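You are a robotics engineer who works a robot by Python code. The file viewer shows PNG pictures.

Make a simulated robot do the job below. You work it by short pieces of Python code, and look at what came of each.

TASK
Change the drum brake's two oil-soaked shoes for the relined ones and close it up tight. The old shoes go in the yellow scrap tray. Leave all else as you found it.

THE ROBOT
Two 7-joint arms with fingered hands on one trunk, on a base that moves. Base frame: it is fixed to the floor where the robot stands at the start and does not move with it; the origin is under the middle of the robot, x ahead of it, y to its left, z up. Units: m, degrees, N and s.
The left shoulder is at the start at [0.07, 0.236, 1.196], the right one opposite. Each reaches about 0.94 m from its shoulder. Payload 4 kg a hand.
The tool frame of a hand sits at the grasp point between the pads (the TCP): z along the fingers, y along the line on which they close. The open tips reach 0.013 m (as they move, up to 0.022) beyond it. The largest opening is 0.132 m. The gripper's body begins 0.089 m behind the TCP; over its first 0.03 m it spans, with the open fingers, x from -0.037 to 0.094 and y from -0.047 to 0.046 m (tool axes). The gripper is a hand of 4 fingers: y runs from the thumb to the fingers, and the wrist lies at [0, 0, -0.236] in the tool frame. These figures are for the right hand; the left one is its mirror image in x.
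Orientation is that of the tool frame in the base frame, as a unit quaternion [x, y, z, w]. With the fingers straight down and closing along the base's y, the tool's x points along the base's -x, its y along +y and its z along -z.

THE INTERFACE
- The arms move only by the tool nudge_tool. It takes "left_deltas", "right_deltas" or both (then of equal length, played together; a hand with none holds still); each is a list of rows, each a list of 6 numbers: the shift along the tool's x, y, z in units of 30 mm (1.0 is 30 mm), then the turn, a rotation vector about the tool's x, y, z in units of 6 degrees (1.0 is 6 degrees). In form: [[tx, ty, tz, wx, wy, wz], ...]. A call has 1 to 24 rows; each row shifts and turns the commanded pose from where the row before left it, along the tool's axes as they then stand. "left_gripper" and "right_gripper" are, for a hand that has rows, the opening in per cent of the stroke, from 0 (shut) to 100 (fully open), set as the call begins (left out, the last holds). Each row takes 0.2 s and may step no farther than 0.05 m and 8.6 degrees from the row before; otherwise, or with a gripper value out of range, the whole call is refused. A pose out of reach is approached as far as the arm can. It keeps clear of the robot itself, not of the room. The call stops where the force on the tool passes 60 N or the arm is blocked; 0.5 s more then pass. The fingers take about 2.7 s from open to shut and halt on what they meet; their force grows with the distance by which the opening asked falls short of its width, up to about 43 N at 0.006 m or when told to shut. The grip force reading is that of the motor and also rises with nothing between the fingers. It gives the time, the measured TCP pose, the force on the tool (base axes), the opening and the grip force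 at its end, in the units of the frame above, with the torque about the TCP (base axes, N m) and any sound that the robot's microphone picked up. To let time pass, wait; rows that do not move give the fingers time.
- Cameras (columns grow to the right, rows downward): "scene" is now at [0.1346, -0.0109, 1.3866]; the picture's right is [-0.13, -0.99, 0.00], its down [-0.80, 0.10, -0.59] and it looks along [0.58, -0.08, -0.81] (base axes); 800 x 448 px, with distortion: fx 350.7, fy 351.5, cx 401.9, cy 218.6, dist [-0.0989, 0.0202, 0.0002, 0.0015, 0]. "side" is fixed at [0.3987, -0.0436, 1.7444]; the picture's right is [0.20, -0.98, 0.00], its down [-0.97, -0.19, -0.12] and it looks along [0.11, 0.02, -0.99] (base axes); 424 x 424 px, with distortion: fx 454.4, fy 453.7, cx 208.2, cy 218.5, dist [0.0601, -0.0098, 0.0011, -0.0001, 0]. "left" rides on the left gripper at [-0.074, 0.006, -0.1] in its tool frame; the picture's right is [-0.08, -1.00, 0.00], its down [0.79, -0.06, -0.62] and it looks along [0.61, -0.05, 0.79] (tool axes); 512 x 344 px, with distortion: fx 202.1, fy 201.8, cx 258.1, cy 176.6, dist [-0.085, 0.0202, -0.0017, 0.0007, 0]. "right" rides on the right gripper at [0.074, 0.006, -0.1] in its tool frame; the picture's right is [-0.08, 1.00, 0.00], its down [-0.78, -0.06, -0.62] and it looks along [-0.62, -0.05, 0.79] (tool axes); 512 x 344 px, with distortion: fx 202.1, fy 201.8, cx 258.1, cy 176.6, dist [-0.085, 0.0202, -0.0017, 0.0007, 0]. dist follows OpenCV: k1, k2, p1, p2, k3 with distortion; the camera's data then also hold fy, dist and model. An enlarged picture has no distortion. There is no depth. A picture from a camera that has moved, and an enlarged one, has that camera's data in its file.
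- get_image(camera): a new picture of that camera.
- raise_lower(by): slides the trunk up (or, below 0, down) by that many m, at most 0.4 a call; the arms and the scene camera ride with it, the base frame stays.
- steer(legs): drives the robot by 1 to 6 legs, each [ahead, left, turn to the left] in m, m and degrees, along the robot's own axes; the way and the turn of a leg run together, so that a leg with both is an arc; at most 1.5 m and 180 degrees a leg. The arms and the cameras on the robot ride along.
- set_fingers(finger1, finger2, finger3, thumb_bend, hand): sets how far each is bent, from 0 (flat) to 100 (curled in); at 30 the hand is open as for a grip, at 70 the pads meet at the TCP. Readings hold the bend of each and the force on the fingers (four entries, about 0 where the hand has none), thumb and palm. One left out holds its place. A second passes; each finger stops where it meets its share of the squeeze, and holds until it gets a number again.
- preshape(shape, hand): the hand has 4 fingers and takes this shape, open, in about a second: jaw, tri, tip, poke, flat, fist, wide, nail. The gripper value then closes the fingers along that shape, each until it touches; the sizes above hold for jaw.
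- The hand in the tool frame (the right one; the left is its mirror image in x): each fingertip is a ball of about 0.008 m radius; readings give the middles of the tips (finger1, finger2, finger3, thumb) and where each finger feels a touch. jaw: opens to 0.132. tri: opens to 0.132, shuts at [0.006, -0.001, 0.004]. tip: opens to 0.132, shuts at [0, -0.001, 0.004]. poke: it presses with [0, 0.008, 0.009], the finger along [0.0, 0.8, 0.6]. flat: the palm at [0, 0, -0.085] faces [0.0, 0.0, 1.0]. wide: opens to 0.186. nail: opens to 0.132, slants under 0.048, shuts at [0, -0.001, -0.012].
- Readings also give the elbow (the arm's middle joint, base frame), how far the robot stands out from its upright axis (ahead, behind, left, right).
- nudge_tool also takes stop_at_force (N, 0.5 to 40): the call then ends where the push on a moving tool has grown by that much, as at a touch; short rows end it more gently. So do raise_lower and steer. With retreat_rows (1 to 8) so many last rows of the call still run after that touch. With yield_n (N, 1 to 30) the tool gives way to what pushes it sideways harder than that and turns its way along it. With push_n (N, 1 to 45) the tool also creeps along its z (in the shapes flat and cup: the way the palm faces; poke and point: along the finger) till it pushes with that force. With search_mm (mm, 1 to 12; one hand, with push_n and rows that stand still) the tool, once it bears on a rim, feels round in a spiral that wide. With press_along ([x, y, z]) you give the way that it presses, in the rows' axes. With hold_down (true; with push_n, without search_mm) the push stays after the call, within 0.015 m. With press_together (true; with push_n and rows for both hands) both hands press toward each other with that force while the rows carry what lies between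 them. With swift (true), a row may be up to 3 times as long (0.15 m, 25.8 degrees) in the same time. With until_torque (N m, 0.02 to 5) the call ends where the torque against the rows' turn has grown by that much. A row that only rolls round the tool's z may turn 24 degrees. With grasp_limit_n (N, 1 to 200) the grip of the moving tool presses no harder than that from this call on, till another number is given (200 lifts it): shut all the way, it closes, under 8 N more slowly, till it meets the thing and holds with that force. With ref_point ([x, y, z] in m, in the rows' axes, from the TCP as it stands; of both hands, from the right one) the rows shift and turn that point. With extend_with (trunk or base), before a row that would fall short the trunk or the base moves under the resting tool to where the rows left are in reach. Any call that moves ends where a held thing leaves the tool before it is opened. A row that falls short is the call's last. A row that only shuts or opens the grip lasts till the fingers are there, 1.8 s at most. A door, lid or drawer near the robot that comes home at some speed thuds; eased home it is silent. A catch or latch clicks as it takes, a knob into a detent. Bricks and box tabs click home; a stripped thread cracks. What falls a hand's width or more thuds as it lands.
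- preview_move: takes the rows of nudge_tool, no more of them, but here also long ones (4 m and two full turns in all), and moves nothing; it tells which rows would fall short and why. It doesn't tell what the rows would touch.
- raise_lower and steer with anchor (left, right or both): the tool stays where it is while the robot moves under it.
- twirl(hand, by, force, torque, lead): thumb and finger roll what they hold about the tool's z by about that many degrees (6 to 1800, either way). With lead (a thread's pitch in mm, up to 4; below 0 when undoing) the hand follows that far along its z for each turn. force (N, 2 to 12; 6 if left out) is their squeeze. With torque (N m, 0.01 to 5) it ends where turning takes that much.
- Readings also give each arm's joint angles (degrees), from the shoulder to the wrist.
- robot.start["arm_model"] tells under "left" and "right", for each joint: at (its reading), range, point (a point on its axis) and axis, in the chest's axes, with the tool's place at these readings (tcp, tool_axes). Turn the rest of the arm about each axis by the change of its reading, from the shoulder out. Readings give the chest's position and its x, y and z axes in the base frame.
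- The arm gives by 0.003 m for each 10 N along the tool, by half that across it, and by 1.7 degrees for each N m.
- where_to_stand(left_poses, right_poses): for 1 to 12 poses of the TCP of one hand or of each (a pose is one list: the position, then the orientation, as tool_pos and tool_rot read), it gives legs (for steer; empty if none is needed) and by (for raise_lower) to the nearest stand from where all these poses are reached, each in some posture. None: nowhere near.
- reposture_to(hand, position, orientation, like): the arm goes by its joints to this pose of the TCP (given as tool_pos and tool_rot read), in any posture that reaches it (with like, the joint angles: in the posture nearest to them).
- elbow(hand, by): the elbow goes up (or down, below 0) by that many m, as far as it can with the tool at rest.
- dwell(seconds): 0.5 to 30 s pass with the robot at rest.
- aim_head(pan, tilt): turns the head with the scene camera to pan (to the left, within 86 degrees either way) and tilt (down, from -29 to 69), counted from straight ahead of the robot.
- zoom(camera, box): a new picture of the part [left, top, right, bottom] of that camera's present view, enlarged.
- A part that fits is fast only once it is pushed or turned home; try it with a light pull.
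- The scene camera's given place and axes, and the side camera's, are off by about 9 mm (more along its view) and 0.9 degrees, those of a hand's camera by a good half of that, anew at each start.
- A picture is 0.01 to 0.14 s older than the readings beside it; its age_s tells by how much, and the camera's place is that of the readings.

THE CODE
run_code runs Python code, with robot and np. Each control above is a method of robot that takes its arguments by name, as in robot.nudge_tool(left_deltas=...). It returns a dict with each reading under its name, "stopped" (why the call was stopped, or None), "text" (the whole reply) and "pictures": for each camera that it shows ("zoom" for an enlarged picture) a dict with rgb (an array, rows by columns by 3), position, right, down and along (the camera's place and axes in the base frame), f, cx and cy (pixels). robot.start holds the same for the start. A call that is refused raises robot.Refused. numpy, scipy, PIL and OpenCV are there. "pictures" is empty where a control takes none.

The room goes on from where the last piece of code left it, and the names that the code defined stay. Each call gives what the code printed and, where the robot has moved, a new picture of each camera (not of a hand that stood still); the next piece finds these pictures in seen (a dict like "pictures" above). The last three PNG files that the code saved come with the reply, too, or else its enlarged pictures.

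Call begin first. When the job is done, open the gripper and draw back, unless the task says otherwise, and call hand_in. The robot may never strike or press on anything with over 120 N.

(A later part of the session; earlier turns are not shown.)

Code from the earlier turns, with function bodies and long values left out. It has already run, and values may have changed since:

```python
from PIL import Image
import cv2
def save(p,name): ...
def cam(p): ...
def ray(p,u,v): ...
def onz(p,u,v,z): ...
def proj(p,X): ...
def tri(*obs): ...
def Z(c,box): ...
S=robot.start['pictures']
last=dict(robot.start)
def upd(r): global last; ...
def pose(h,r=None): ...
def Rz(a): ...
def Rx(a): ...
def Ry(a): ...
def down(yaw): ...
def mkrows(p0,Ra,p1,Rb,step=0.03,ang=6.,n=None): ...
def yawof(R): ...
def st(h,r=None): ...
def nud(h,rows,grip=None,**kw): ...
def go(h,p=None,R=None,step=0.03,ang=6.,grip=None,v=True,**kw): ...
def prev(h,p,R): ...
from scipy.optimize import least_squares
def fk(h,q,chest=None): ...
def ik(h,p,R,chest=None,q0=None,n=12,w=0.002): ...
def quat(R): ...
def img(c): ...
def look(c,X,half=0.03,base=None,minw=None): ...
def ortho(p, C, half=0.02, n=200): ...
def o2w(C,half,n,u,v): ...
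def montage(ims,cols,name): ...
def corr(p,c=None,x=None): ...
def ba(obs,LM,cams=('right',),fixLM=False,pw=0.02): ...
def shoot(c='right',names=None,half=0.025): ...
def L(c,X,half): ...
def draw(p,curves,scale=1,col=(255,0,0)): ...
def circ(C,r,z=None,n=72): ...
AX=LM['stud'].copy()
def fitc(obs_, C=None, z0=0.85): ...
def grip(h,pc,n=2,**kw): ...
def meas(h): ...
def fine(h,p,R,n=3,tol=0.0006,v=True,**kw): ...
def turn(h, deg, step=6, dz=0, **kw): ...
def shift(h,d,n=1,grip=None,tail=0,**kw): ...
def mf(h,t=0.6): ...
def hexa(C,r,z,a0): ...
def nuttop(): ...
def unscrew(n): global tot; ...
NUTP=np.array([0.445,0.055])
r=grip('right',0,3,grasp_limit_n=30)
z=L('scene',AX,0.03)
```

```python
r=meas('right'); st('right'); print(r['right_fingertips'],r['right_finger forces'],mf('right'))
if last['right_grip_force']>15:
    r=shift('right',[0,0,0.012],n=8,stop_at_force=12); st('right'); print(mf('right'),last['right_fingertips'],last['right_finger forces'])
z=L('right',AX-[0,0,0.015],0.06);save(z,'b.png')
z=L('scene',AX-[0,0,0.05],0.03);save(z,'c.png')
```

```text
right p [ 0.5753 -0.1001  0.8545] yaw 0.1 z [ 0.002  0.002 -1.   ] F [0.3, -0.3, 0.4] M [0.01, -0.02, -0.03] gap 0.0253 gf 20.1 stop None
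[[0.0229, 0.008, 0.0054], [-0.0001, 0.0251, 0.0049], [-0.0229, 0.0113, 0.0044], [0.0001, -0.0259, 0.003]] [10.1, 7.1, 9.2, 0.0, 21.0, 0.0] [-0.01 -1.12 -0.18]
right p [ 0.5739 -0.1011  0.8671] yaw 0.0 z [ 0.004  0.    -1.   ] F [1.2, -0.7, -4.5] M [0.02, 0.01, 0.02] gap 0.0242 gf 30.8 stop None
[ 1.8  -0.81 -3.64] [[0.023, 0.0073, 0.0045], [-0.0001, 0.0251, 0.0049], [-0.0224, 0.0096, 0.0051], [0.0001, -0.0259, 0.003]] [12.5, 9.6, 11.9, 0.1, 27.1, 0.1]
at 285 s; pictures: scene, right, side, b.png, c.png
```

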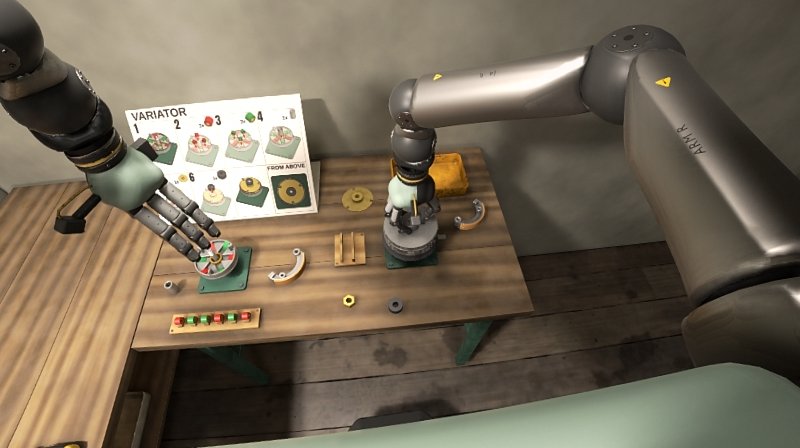

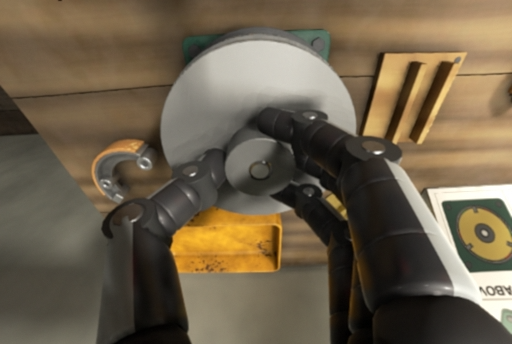

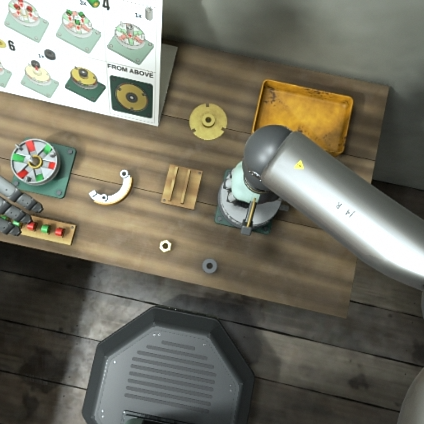

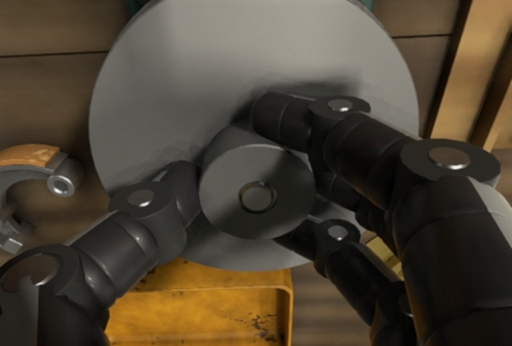

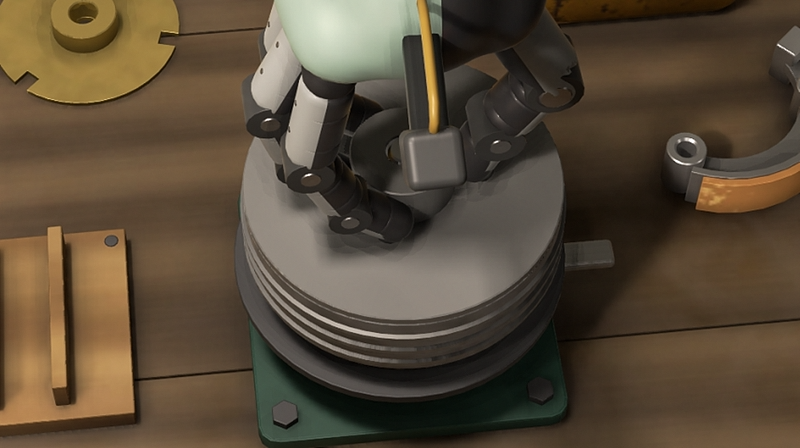

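```python
r=shift('right',[0.0008,0.0003,0.03],n=10,stop_at_force=8); st('right'); print(mf('right'))
assert not r['stopped']
z=L('scene',AX-[0,0,0.05],0.03);save(z,'a.png')
r=shift('right',[0,0,0.07],n=14,stop_at_force=8); st('right'); print(mf('right'))
z=L('scene',AX-[0,0,0.03],0.1);save(z,'c.png')
```

```text
right p [ 0.5759 -0.0996  0.8969] yaw 0.1 z [ 0.002  0.    -1.   ] F [0.2, 0.5, -3.9] M [0.0, 0.03, 0.05] gap 0.0245 gf 29.5 stop None
[-0.16  0.11 -3.72]
right p [ 0.5759 -0.0994  0.9676] yaw 0.1 z [ 0.002  0.002 -1.   ] F [-0.5, -0.3, -4.2] M [-0.02, 0.02, 0.04] gap 0.0243 gf 30.3 stop None
[-0.21  0.13 -3.38]
at 292 s; pictures: scene, right, side, a.png, c.png
```

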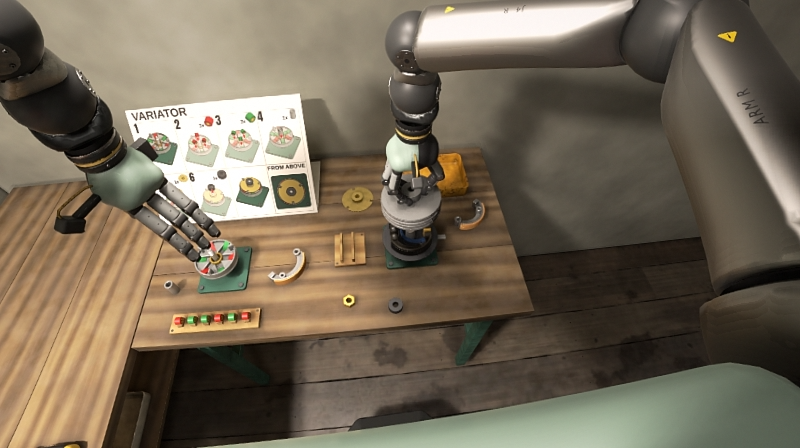

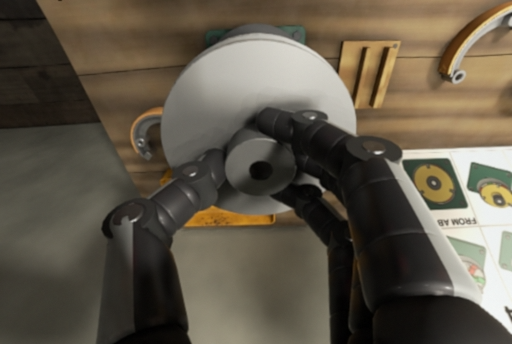

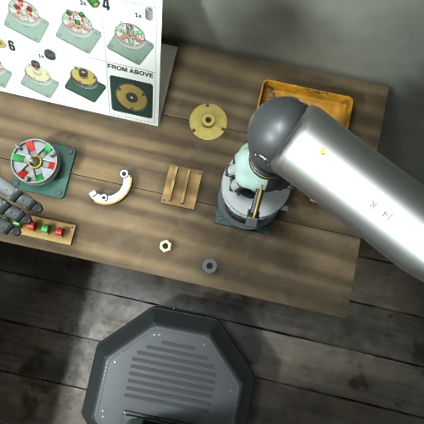

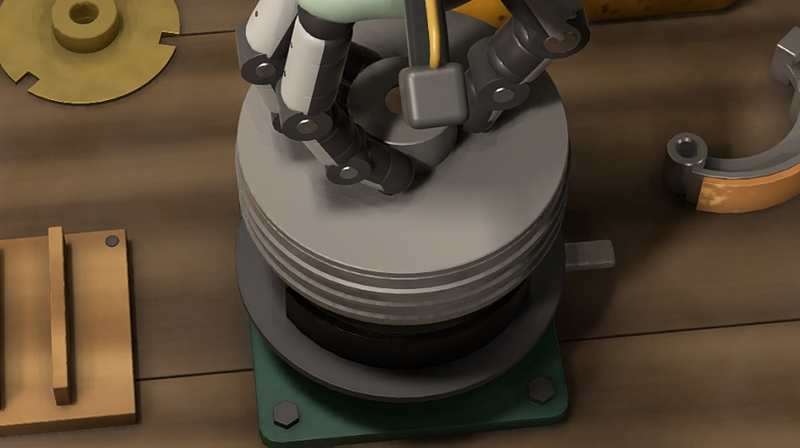

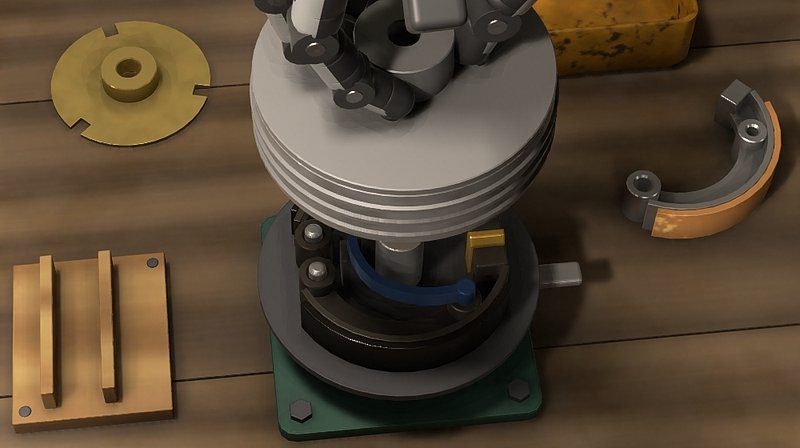

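```python
DRP=np.array([0.45,-0.265])
go('right',[DRP[0],DRP[1],0.968],down(0),step=0.015)
go('right',[DRP[0],DRP[1],0.85],down(0),step=0.012)
z=L('right',pose('right')[0],0.08);save(z,'a.png')
r=shift('right',[0,0,-0.05],n=20,stop_at_force=5); st('right'); print(mf('right'))
```

```text
right p [ 0.4491 -0.2655  0.9691] yaw 0.1 z [ 0.  0. -1.] F [0.9, 0.1, -3.8] M [0.0, 0.01, -0.01] gap 0.0245 gf 29.8 stop None
right p [ 0.4501 -0.2659  0.8509] yaw 0.1 z [-0.004 -0.002 -1.   ] F [0.1, 0.3, -4.0] M [0.03, 0.02, 0.0] gap 0.0245 gf 29.8 stop None
right p [ 0.4504 -0.2672  0.8121] yaw 0.1 z [-0.004 -0.002 -1.   ] F [-0.2, 0.8, -2.4] M [0.06, 0.03, -0.01] gap 0.0245 gf 30.2 stop stopped in row 18 (right hand): the force on the tool changed by as much as was asked; the commanded pose now lies on the row's line, as far along as the tool got
[ 0.21 -0.24 -2.43]
at 303 s; pictures: scene, right, side, a.png
```

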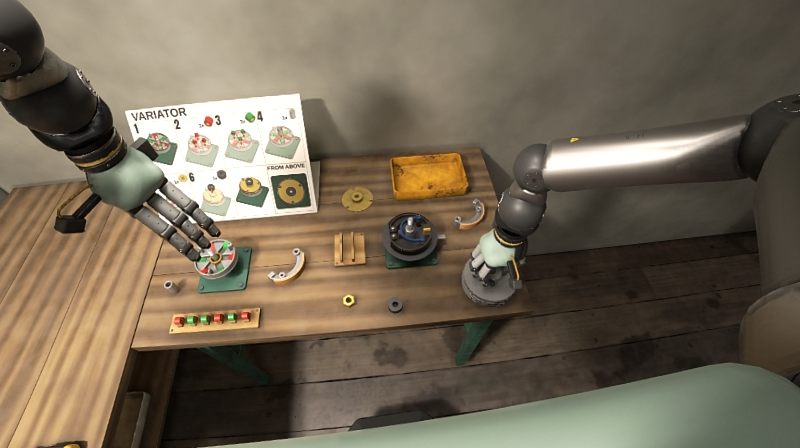

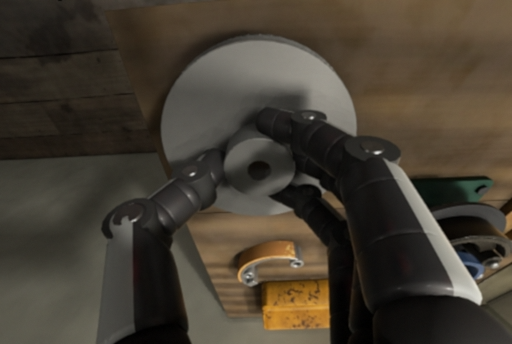

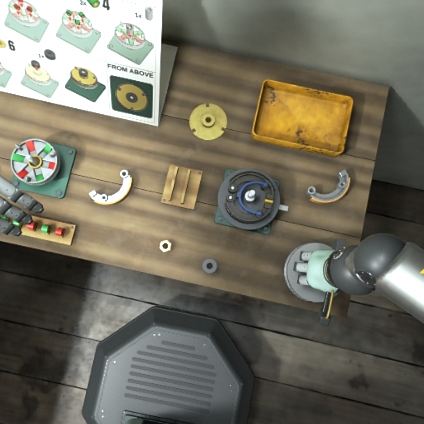

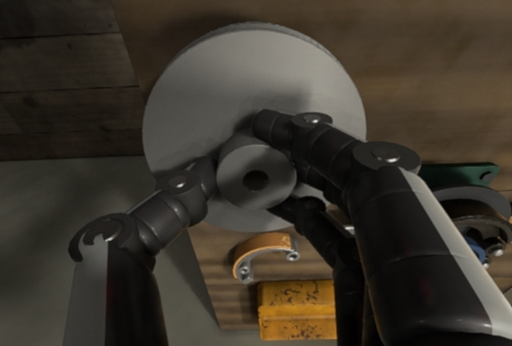

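```python
shift('right',[0,0,-0.001]); print(mf('right'))
grip('right',55,4); st('right')
shift('right',[0,0,0.10],n=6)
BC=np.array([AX[0],AX[1],0.82])
B={}
B['side']=L('side',BC,0.07); B['scene']=L('scene',BC,0.06)
save(B['side'],'a.png'); save(B['scene'],'b.png')
upd(robot.preshape(shape='tip',hand='right'))
go('right',[AX[0]+0.02,AX[1],0.92],down(0))
B['r0']=L('right',BC,0.06); Image.fromarray(draw(B['r0'],[],2)).save('c.png')
```

```text
[ 0.1  -0.93 -1.29]
right p [ 0.4504 -0.2667  0.8117] yaw 0.2 z [-0.004  0.002 -1.   ] F [-0.4, -0.1, 2.6] M [0.12, -0.04, 0.0] gap 0.0732 gf 0.0 stop None
right p [ 0.5953 -0.0994  0.922 ] yaw -0.3 z [-0.    -0.006 -1.   ] F [-0.2, 0.3, -0.5] M [0.03, -0.03, 0.01] gap 0.1313 gf 0.1 stop None
at 311 s; pictures: scene, right, side, a.png, b.png, c.png
```

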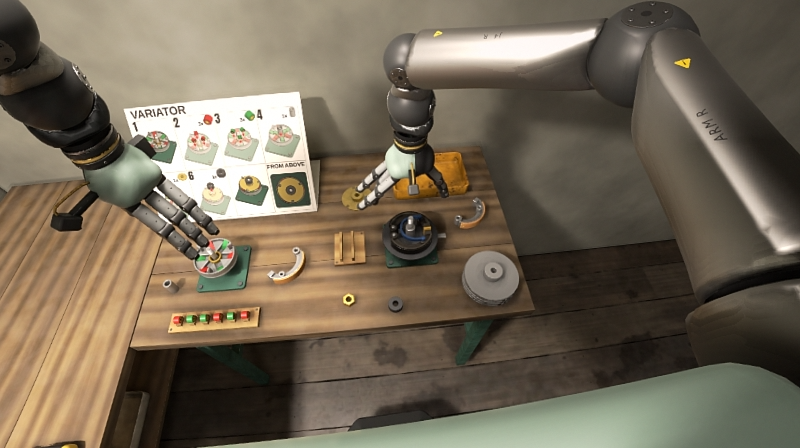

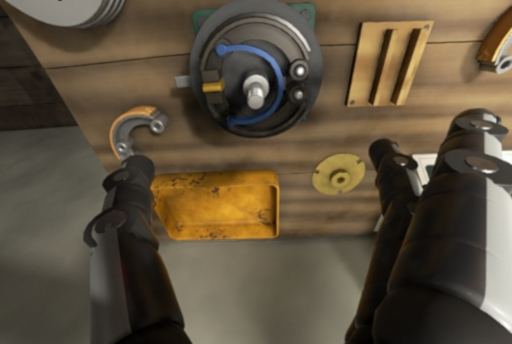

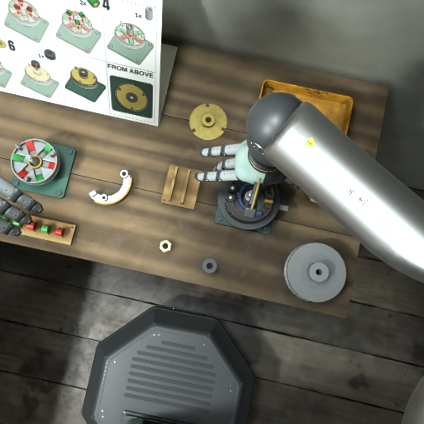

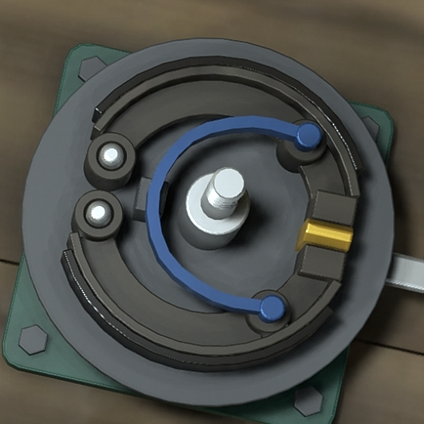

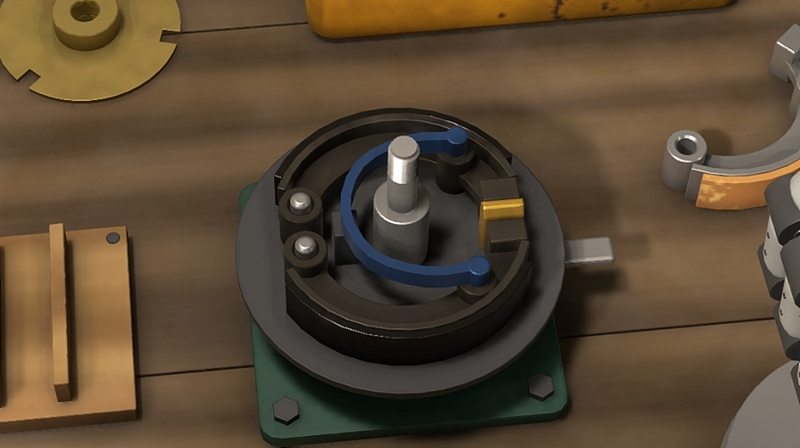

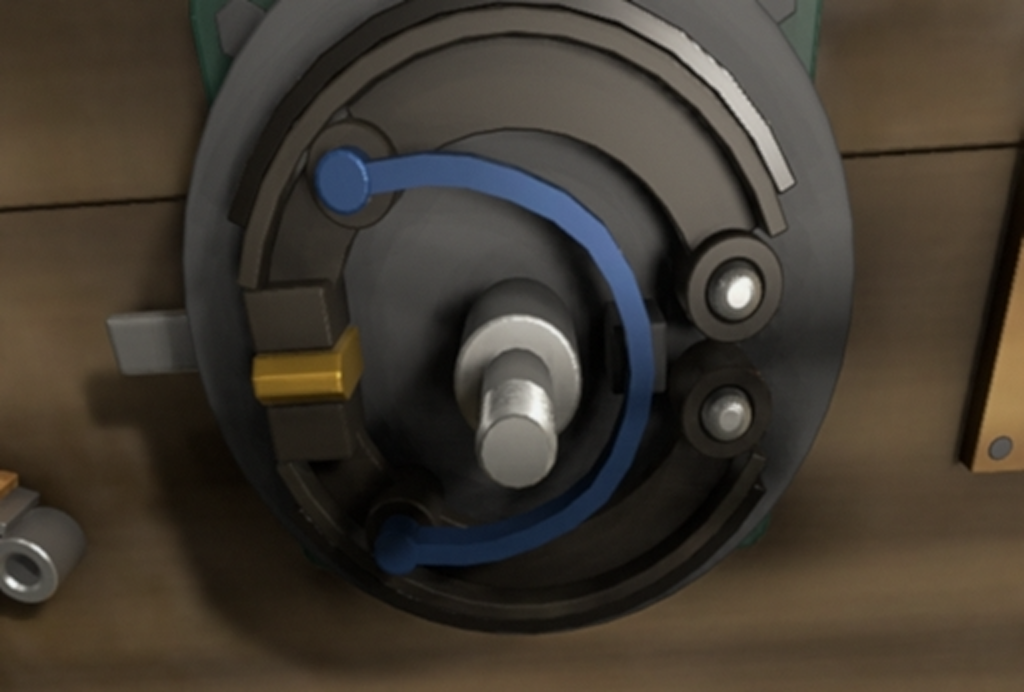

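```python
def campose(h,target,az,el,dist,yawoff=0):
    # hand pose such that its camera sits at azimuth az / elevation el / distance dist from the target, tool z as vertical as can be
    pass
go('right',[AX[0],AX[1]-0.02,0.92],down(90)); B['r90']=L('right',BC,0.06)
go('right',[AX[0]-0.02,AX[1],0.92],down(180)); B['r180']=L('right',BC,0.06)
go('right',[AX[0],AX[1]-0.06,0.93],down(90),v=False)
go('right',[AX[0],AX[1]-0.11,0.88],Rx(20)@down(90)); B['r90low']=L('right',BC,0.05)
go('right',[AX[0]-0.03,AX[1]-0.05,0.95],down(45),v=False)
go('right',[AX[0]-0.10,AX[1],0.87],Ry(-20)@down(0)); B['r0low']=L('right',BC,0.05)
def up(p,s=2,g=0.7):
    im=cv2.resize(np.ascontiguousarray(p['rgb']),None,fx=s,fy=s,interpolation=cv2.INTER_CUBIC)
    return (255*(im/255.)**g).astype(np.uint8)
montage([up(B['r90']),up(B['r180'])],1,'a.png')
montage([up(B['r90low']),up(B['r0low'])],1,'b.png')
```

```text
right p [ 0.5758 -0.1203  0.9184] yaw 90.5 z [-0.0014  0.0014 -1.    ] F [0.4, 1.5, -0.8] M [-0.01, 0.02, 0.0] gap 0.1313 gf 0.1 stop None
right p [ 0.5555 -0.102   0.9205] yaw 179.5 z [-0.002 -0.002 -1.   ] F [0.8, 0.0, -0.6] M [-0.01, -0.01, 0.01] gap 0.1313 gf 0.0 stop None
right p [ 0.5775 -0.2089  0.8811] yaw 89.9 z [ 0.0061  0.3427 -0.9394] F [-0.3, -0.1, -0.3] M [0.04, -0.03, -0.02] gap 0.1313 gf 0.0 stop None
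right p [ 0.4767 -0.0996  0.8687] yaw 0.5 z [ 0.3389  0.0033 -0.9408] F [-1.0, 0.1, 0.1] M [0.01, -0.02, 0.0] gap 0.1313 gf 0.1 stop None
at 328 s; pictures: scene, right, side, a.png, b.png
```

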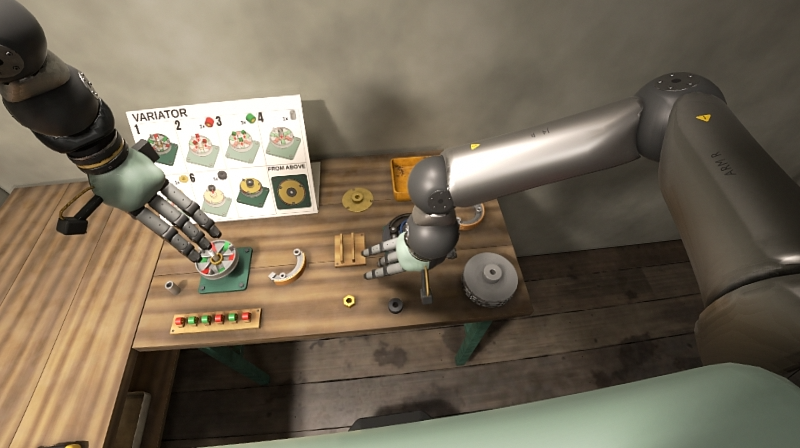

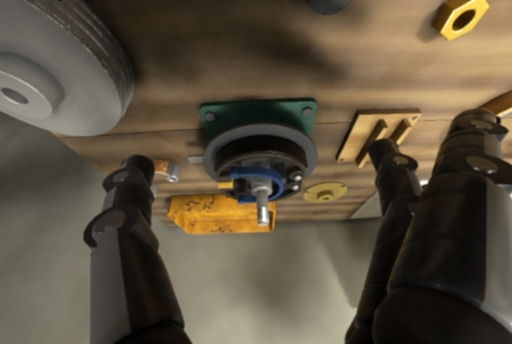

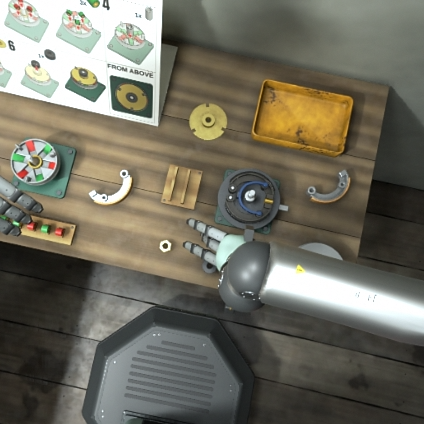

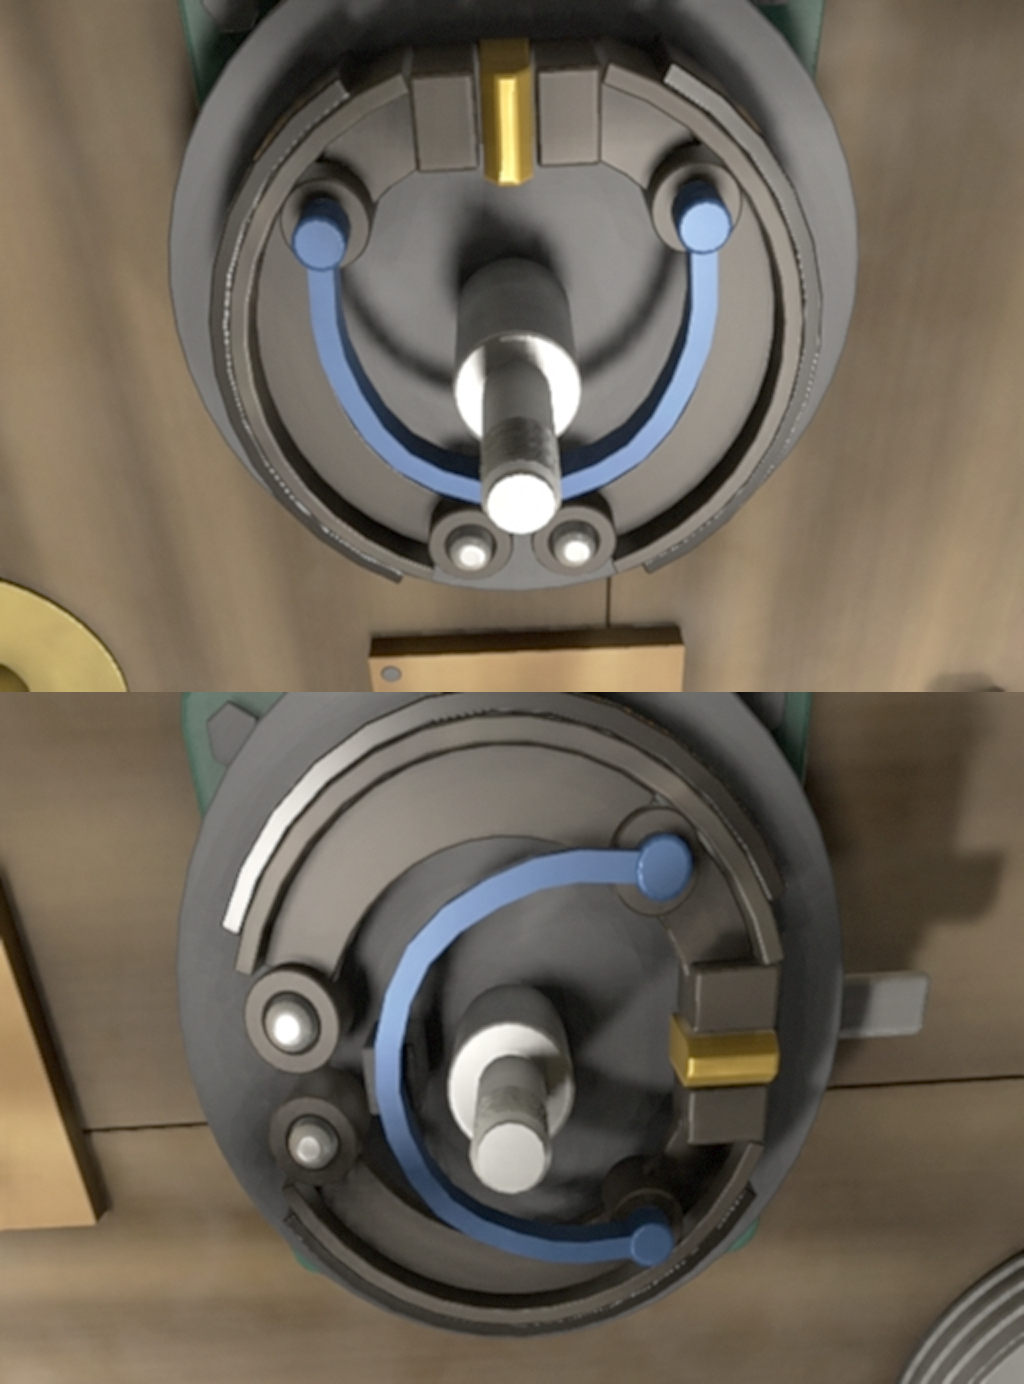

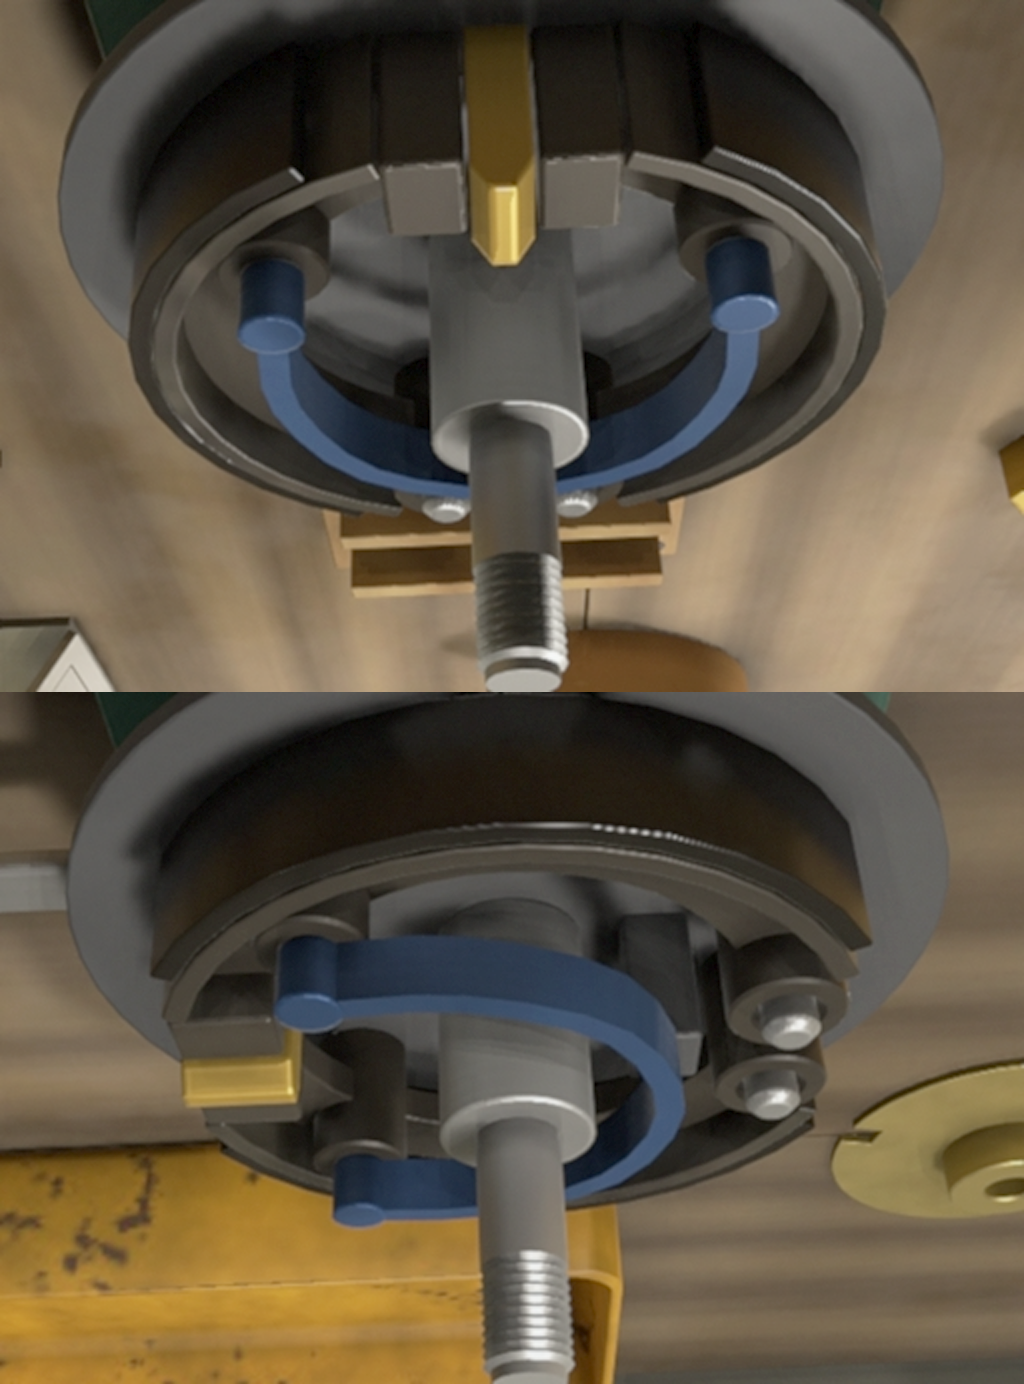

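```python
def h2(u,v,off=0): return ((u+.5)/2-.5,(v-off+.5)/2-.5)
PK={'r0':{'stud':h2(516,452),'pegN':h2(341,179),'pegF':h2(395,553),'pinN':h2(740,293),'pinF':h2(730,416)},
'r90':{'stud':h2(521,505),'pegF':h2(319,242),'pegN':h2(705,225),'pinF':h2(470,553),'pinN':h2(576,550)},
'r180':{'stud':h2(510,1157,692),'pegF':h2(664,868,692),'pegN':h2(652,1244,692),'pinF':h2(287,1027,692),'pinN':h2(311,1149,692)},
'r90low':{'stud':h2(523,682),'pegF':h2(272,334),'pegN':h2(746,313),'pinF':h2(446,512),'pinN':h2(577,505)},
'r0low':{'pegN':h2(308,1013,692),'pegF':h2(358,1216,692),'pinN':h2(792,1036,692),'pinF':h2(773,1106,692)},
'side':{'stud':(229,182),'pegF':(309,134),'pegN':(271,307),'pinF':(111,155),'pinN':(97,212)},
'scene':{'stud':(403,148),'pegF':(457,135),'pegN':(479,265),'pinF':(300,200),'pinN':(305,244)}}
def mini(P,PK,known=None,sp=0.0007,sr=0.15):
    known=known or {}
    ks=sorted({k for d in PK.values() for k in d}); vs=list(PK)
    X0=[known[k] if k in known else tri(*[(P[v],*PK[v][k]) for v in vs if k in PK[v]])[0] for k in ks]
    x0=np.r_[np.zeros(6*len(vs)),np.concatenate(X0)];nv=6*len(vs)
    def f(x):
        res=[]
        for j,v in enumerate(vs):
            q=corr(P[v],'right',x[6*j:6*j+6])
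            for k,uv in PK[v].items():
                o,d=ray(q,*uv);X=x[nv+3*ks.index(k):nv+3*ks.index(k)+3]
                res+=list(((X-o)-d*((X-o)@d))/0.0002)
        for j,v in enumerate(vs): res+=list(x[6*j:6*j+3]/sp)+list(np.degrees(x[6*j+3:6*j+6])/sr)
        for k in known:
            if k in ks: res+=list((x[nv+3*ks.index(k):nv+3*ks.index(k)+3]-known[k])/0.0002)
        return np.array(res)
    s=least_squares(f,x0)
    n=sum(len(d) for d in PK.values())
    print('res',(np.linalg.norm(s.fun[:3*n].reshape(-1,3),axis=1)*0.2).round(2))
    return {v:corr(P[v],'right',s.x[6*j:6*j+6]) for j,v in enumerate(vs)},{k:s.x[nv+3*i:nv+3*i+3] for i,k in enumerate(ks)}
BB,G=mini(B,PK,{'stud':AX})
for k in G: print(k,G[k],(G[k]-AX)*1000)
def T(*l): 
    X,r=tri(*[(BB[v],*uv) for v,uv in l]); return X,((X-AX)*1000).round(1),r
print('eyeN',T(('r0',h2(734,284)),('r90',h2(574,540)),('r0low',h2(788,1009,692)),('r180',h2(313,1140,692))))
print('bossN',T(('r0',h2(352,174)),('r90',h2(695,207)),('r90low',h2(736,255))))
print('shoulder',T(('r0',h2(518,376)),('r90',h2(518,391)),('r0low',h2(518,1132,692)),('r90low',h2(510,438))))
print('cam out',T(('r0',h2(254,383)),('r90',h2(507,78)),('r90low',h2(506,190))))
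print('toe corner',T(('r0',h2(247,290)),('r90',h2(600,70)),('r90low',h2(620,158))))
print('lin end',T(('r0',h2(795,186)),('r0low',h2(872,943,692))))
def gam(im,g=0.7): return (255*(im/255.)**g).astype(np.uint8)
def grid(im,C,half,step=0.01):
    n=im.shape[0];s=n/2/half
    for k in range(-int(half/step),int(half/step)+1):
        c=int(round(n/2+k*step*s)); col=(255,0,0) if k==0 else (255,255,255)
        ov=im.copy(); cv2.line(ov,(0,c),(n,c),col,1); cv2.line(ov,(c,0),(c,n),col,1); im=cv2.addWeighted(ov,0.35,im,0.65,0)
    return im
montage([grid(gam(ortho(BB[v],[AX[0],AX[1],0.8215],0.065,650)),AX,0.065) for v in ('r0','r180')],2,'a.png')
```

```text
res [0.14 0.25 0.09 0.24 0.22 0.24 0.19 0.09 0.2  0.12 0.19 0.04 0.01 0.27 0.14 0.04 0.08 0.09 0.45 0.37 0.07 0.11 0.14 0.04 0.47 0.18 0.24 0.38 0.32 0.49 0.08
 0.2  0.03 0.17]
pegF [ 0.6049 -0.1274  0.8333] [ 29.8429 -26.8736 -38.5855]
pegN [ 0.5436 -0.1256  0.8333] [-31.4991 -25.0278 -38.6674]
pinF [ 0.5863 -0.0622  0.8274] [ 11.2682  38.3338 -44.5652]
pinN [ 0.5654 -0.0616  0.8275] [ -9.6119  38.9714 -44.4078]
stud [ 0.575  -0.1004  0.872 ] [-0.0673  0.091   0.0699]
eyeN (array([ 0.5655, -0.0615,  0.8232]), array([ -9.6,  39. , -48.8]), [0.0005, 0.0003, 0.0001, 0.0003])
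bossN (array([ 0.5437, -0.1253,  0.8237]), array([-31.3, -24.8, -48.2]), [0.0002, 0.0002, 0.0001])
shoulder (array([ 0.5746, -0.1004,  0.8355]), array([ -0.4,   0.1, -36.4]), [0.0006, 0.0001, 0.0, 0.0005])
cam out (array([ 0.5733, -0.1482,  0.8284]), array([ -1.8, -47.6, -43.5]), [0.0003, 0.0003, 0.0001])
toe corner (array([ 0.5592, -0.147 ,  0.8236]), array([-15.9, -46.5, -48.3]), [0.0002, 0.0, 0.0003])
lin end (array([ 0.5513, -0.0521,  0.8224]), array([-23.8,  48.5, -49.5]), [0.0002, 0.0002])
at 328 s; pictures: a.png
```

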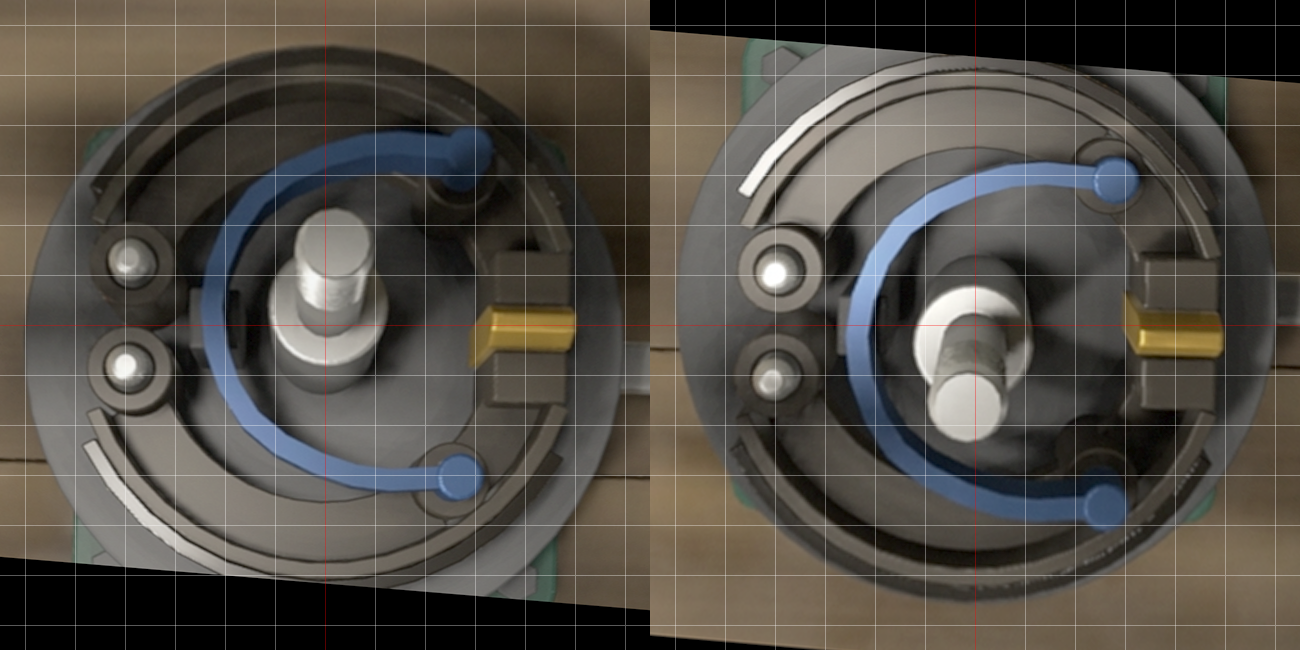

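```python
AX=np.array([0.5750,-0.1004,0.872])
go('right',[0.47,-0.15,0.96],down(30)); go('right',[0.50,-0.36,1.0],down(60))
for z in (0.835,0.92):
    print('L',z,prev('left',[0.575,-0.115,z],down(88))[:160])
ql=np.array(last['left_joint angles']);qr=np.array(last['right_joint angles'])
for nm,h,p,yw in [('spring','left',[0.575,-0.115,0.835],88),('spring up','left',[0.575,-0.115,0.92],88),('shoeL','right',[0.54,0.19,0.777],45),('shoeL up','right',[0.54,0.19,0.9],45),('shoeR','right',[0.64,-0.27,0.777],42),('tray','right',[0.78,-0.18,0.79],0),('far','right',[0.6,-0.1,0.82],180)]:
    o=ik(h,np.array(p),down(yw),q0=ql if h=='left' else qr,n=1)
    print(nm,[(round(a[0]),a[1].round(),a[2]) for a in o])
montage([grid(gam(ortho(BB[v],[AX[0],AX[1],0.833],0.045,630)),AX,0.045,0.005) for v in ('r90','r180')],2,'a.png')
```

```text
right p [ 0.4705 -0.1503  0.9595] yaw 29.8 z [-0.0004 -0.0063 -1.    ] F [0.6, -0.3, 0.3] M [-0.01, 0.02, 0.02] gap 0.1313 gf 0.0 stop None
right p [ 0.4989 -0.3613  1.0011] yaw 59.7 z [-0.0037  0.0025 -1.    ] F [-0.1, 1.0, -0.4] M [-0.03, -0.03, -0.02] gap 0.1313 gf 0.1 stop None
L 0.835 every row is in reach
left fingertips at the last pose, as now bent (base frame): [[0.502, -0.091, 0.831], [0.501, -0.113, 0.831], [0.5, -0.136, 0.831], [0.651,
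L 0.92 every row is in reach
left fingertips at the last pose, as now bent (base frame): [[0.502, -0.09, 0.916], [0.501, -0.113, 0.916], [0.5, -0.136, 0.916], [0.651, 
spring []
spring up [(3, array([  94.,  -20., -122.,   47.,  -67.,   25.,  -21.]), array([0.3879, 0.0925, 1.3148]))]
shoeL []
shoeL up []
shoeR [(20, array([  74.,   21., -107.,   43.,  -64.,    6.,  -17.]), array([ 0.3903, -0.3309,  1.2105]))]
tray []
far [(22, array([  84.,   11., -118.,   63.,  -62.,    7., -124.]), array([ 0.4132, -0.2718,  1.2612]))]
at 334 s; pictures: scene, right, side, a.png
```

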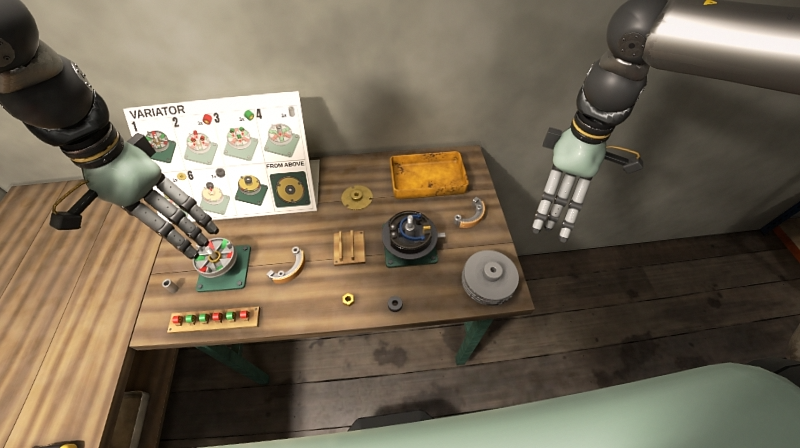

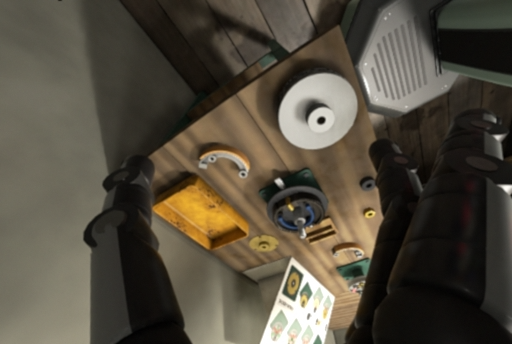

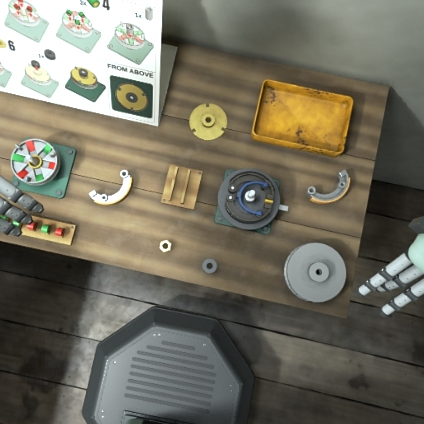

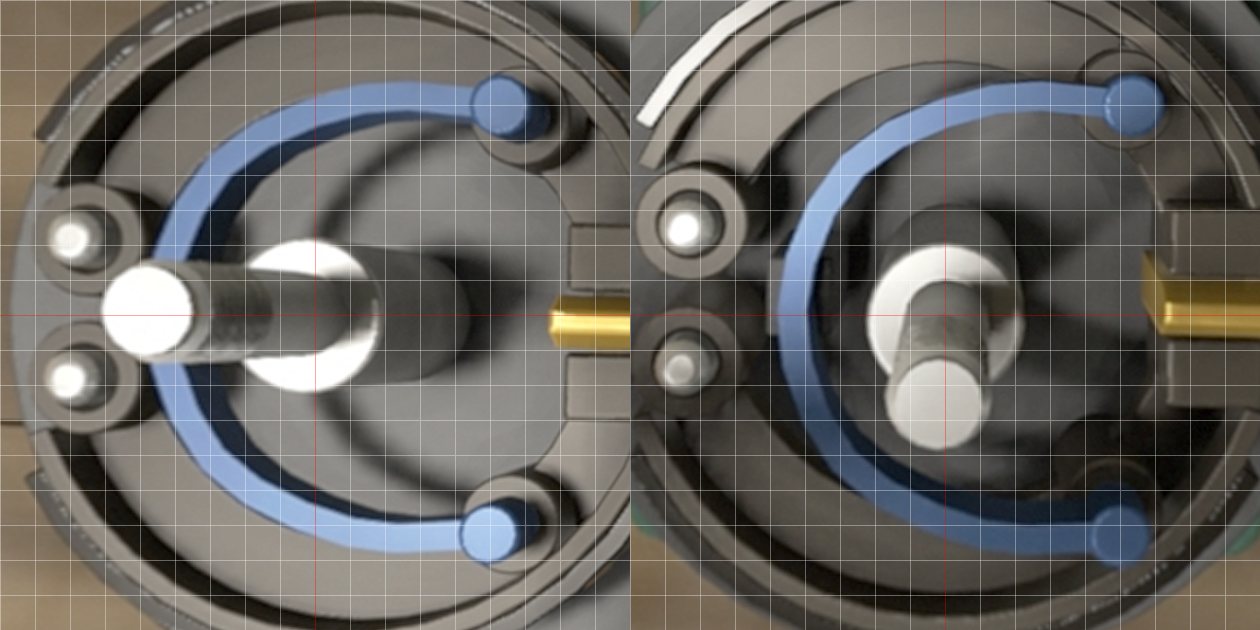

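```python
T_=[('spring','left',[0.575,-0.115,0.835],88),('spring up','left',[0.575,-0.115,0.92],88),('farL','left',[0.6,-0.1,0.82],180),('shoeL-l','left',[0.54,0.19,0.777],45),('shoeL','right',[0.54,0.19,0.777],45),('shoeL up','right',[0.54,0.19,0.9],45),('shoeR','right',[0.64,-0.27,0.777],42),('tray','right',[0.78,-0.18,0.79],0),('far','right',[0.6,-0.1,0.82],180),('up','right',[0.55,-0.1,0.97],0),('drum','right',[0.45,-0.265,0.97],0)]
for c in ([0.005,0,1.22],[0.005,0,1.14],[0.005,0,1.06]):
    print(c)
    for nm,h,p,yw in T_:
        o=ik(h,np.array(p),down(yw),chest=c,q0=np.array([105,10,-120,80,-60,20,0.]),n=1)
        print('  ',nm,[(round(a[0]),a[1].round(),a[2]) for a in o])
```

```text
[0.005, 0, 1.22]
   spring [(3, array([  94.,  -20., -122.,   48.,  -67.,   25.,  -20.]), array([0.3895, 0.0942, 1.2294]))]
   spring up [(5, array([ 107.,  -18., -124.,   56.,  -65.,   35.,  -15.]), array([0.383 , 0.1018, 1.2996]))]
   farL [(1, array([  92.,  -22., -128.,   40.,  -64.,   31.,   68.]), array([0.3853, 0.0849, 1.2133]))]
   shoeL-l [(20, array([  91.,   31., -117.,   91.,  -64.,    1.,  -75.]), array([0.3837, 0.3905, 1.214 ]))]
   shoeL []
   shoeL up []
   shoeR [(18, array([  88.,   27., -116.,   60.,  -66.,   11.,   -6.]), array([ 0.3934, -0.3659,  1.197 ]))]
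   tray []
   far [(21, array([  97.,   13., -121.,   75.,  -63.,   14., -117.]), array([ 0.4149, -0.2863,  1.2478]))]
   up [(20, array([ 119.,   18., -123.,   95.,  -64.,   26.,   75.]), array([ 0.3746, -0.3151,  1.3725]))]
   drum [(12, array([ 127.,   49., -127.,  122.,  -72.,   16.,   68.]), array([ 0.2771, -0.4819,  1.3555]))]
[0.005, 0, 1.14]
   spring [(5, array([ 106.,  -18., -124.,   56.,  -65.,   35.,  -15.]), array([0.3839, 0.1016, 1.2157]))]
   spring up [(4, array([ 118.,  -19., -127.,   58.,  -62.,   47.,  -12.]), array([0.3616, 0.0995, 1.2767]))]
   farL [(4, array([ 103.,  -19., -127.,   49.,  -65.,   37.,   72.]), array([0.386 , 0.0973, 1.1969]))]
   shoeL-l [(19, array([ 104.,   31., -121.,   98.,  -65.,    9.,  -70.]), array([0.3758, 0.3939, 1.2019]))]
   shoeL []
   shoeL up []
   shoeR [(17, array([ 100.,   28., -122.,   68.,  -67.,   18.,   -1.]), array([ 0.3879, -0.375 ,  1.1808]))]
   tray []
   far [(20, array([ 108.,   13., -124.,   80.,  -64.,   22., -113.]), array([ 0.4032, -0.2887,  1.2321]))]
   up [(19, array([ 130.,   16., -125.,   94.,  -65.,   36.,   74.]), array([ 0.3444, -0.3061,  1.3452]))]
   drum [(10, array([ 141.,   47., -129.,  121.,  -74.,   29.,   66.]), array([ 0.2483, -0.4707,  1.3268]))]
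[0.005, 0, 1.06]
   spring [(4, array([ 118.,  -19., -127.,   58.,  -63.,   46.,  -12.]), array([0.3633, 0.0999, 1.1934]))]
   spring up [(2, array([ 129.,  -21., -133.,   57.,  -57.,   60.,   -9.]), array([0.3295, 0.0897, 1.2432]))]
   farL [(3, array([ 114.,  -20., -130.,   53.,  -62.,   47.,   76.]), array([0.3698, 0.0974, 1.1751]))]
   shoeL-l [(18, array([ 117.,   31., -124.,  101.,  -66.,   19.,  -68.]), array([0.3574, 0.3916, 1.1846]))]
   shoeL []
   shoeL up []
   shoeR [(15, array([ 111.,   27., -128.,   72.,  -69.,   26.,    2.]), array([ 0.3761, -0.3717,  1.1601]))]
   tray []
   far [(20, array([ 119.,   12., -127.,   82.,  -64.,   32., -112.]), array([ 0.3822, -0.2837,  1.2103]))]
   up [(17, array([ 139.,   13., -128.,   89.,  -67.,   48.,   70.]), array([ 0.3098, -0.2864,  1.3096]))]
   drum [(8, array([ 152.,   42., -133.,  115.,  -76.,   41.,   61.]), array([ 0.2165, -0.4481,  1.2953]))]
at 334 s; pictures: none, as the robot has not moved
```

```python
T_=[('spring','right',[0.575,-0.115,0.835],88),('rest','right',[0.58,0.04,0.80],88),('rest up','right',[0.58,0.04,0.92],88),('farL','left',[0.6,-0.1,0.82],180),('farL up','left',[0.6,-0.1,0.92],180),('shoeL-l','left',[0.54,0.19,0.777],45),('shoeL','right',[0.54,0.19,0.777],45),('shoeR','right',[0.64,-0.27,0.777],42),('tray','right',[0.78,-0.18,0.79],0),('far','right',[0.6,-0.1,0.82],180),('up','right',[0.55,-0.1,0.97],0),('drum','right',[0.45,-0.265,0.97],0),('nut','right',[0.445,0.055,0.775],0)]
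for c in ([0.085,0,1.28],[0.085,0.05,1.28]):
    print(c)
    for nm,h,p,yw in T_:
        o=ik(h,np.array(p),down(yw),chest=c,q0=np.array([105,10,-120,80,-60,20,0.]),n=1)
        print('  ',nm,[(round(a[0]),a[1].round(),a[2]) for a in o])
c0=corr(dict(S['scene'],cam='scene'));s0=corr(dict(S['side'],cam='side'))
print('legs',onz(c0,465,355,0),onz(c0,255,378,0))
print('base',[onz(s0,u,v,0.2) for u,v in [(152,307),(222,320),(255,378),(97,342)]])
```

```text
[0.085, 0, 1.28]
   spring [(21, array([  92.,   24., -118.,   98.,  -63.,   -2.,  -14.]), array([ 0.4809, -0.348 ,  1.277 ]))]
   rest [(19, array([  84.,   -1., -115.,   76.,  -65.,    0.,  -10.]), array([ 0.495 , -0.2011,  1.234 ]))]
   rest up [(21, array([ 103.,    0., -118.,   88.,  -63.,   14.,    1.]), array([ 0.492 , -0.2071,  1.3484]))]
   farL [(11, array([  85.,  -12., -114.,   61.,  -67.,    6.,   75.]), array([0.4825, 0.1363, 1.2376]))]
   farL up [(12, array([ 101.,  -11., -117.,   73.,  -65.,   19.,   85.]), array([0.4837, 0.1447, 1.3314]))]
   shoeL-l [(21, array([  80.,   37., -113.,  101.,  -63.,  -13.,  -72.]), array([0.441 , 0.4202, 1.2199]))]
   shoeL []
   shoeR [(21, array([  80.,   37., -110.,   78.,  -63.,   -3.,   -0.]), array([ 0.4393, -0.4212,  1.2189]))]
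   tray [(0, array([  80.,   -2., -147.,   24.,  -48.,   43.,   49.]), array([ 0.4883, -0.2029,  1.198 ]))]
   far [(22, array([  90.,   19., -118.,   90.,  -62.,   -0., -109.]), array([ 0.488 , -0.3234,  1.2653]))]
   up [(21, array([ 113.,   23., -120.,  112.,  -63.,   13.,   87.]), array([ 0.46  , -0.3454,  1.3989]))]
   drum [(7, array([ 119.,   57., -124.,  137.,  -73.,    4.,   75.]), array([ 0.3428, -0.5136,  1.3657]))]
   nut [(19, array([  80.,   -2., -116.,   96.,  -65.,  -12.,   98.]), array([ 0.49  , -0.196 ,  1.2086]))]
[0.085, 0.05, 1.28]
   spring [(20, array([  91.,   31., -117.,  100.,  -64.,   -3.,  -20.]), array([ 0.4629, -0.341 ,  1.2748]))]
   rest [(20, array([  85.,    7., -116.,   83.,  -64.,   -1.,  -11.]), array([ 0.4971, -0.1984,  1.2401]))]
   rest up [(22, array([ 104.,    8., -119.,   95.,  -62.,   12.,   -1.]), array([ 0.4916, -0.2036,  1.3536]))]
   farL [(1, array([  82.,  -22., -114.,   45.,  -69.,    9.,   71.]), array([0.4572, 0.1282, 1.2254]))]
   farL up [(3, array([  99.,  -20., -117.,   60.,  -67.,   23.,   83.]), array([0.4667, 0.1427, 1.3183]))]
   shoeL-l [(21, array([  81.,   29., -115.,  100.,  -63.,  -12.,  -65.]), array([0.4641, 0.4279, 1.2214]))]
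   shoeL [(7, array([  76.,  -16., -110.,   60.,  -69.,   -3.,   33.]), array([ 0.4653, -0.0618,  1.1931]))]
   shoeR [(21, array([  79.,   42., -108.,   77.,  -63.,   -2.,   -7.]), array([ 0.4219, -0.3956,  1.2183]))]
   tray [(3, array([  81.,    3., -144.,   25.,  -50.,   41.,   43.]), array([ 0.4903, -0.1824,  1.2001]))]
   far [(22, array([  90.,   27., -118.,   93.,  -62.,   -1., -114.]), array([ 0.474 , -0.3156,  1.2653]))]
   up [(19, array([ 114.,   31., -121.,  115.,  -65.,   11.,   81.]), array([ 0.4423, -0.3398,  1.3938]))]
   drum [(7, array([ 120.,   67., -125.,  135.,  -77.,    3.,   65.]), array([ 0.2974, -0.4951,  1.344 ]))]
   nut [(20, array([  81.,    6., -117.,  103.,  -64.,  -15.,   96.]), array([ 0.4932, -0.1932,  1.2136]))]
legs [ 0.4378 -0.3136  0.    ] [0.4524 0.4891 0.    ]
base [array([0.2657, 0.1112, 0.2   ]), array([ 0.2683, -0.1262,  0.2   ]), array([ 0.1079, -0.2664,  0.2   ]), array([0.1219, 0.2645, 0.2   ])]
at 334 s; pictures: none, as the robot has not moved
```

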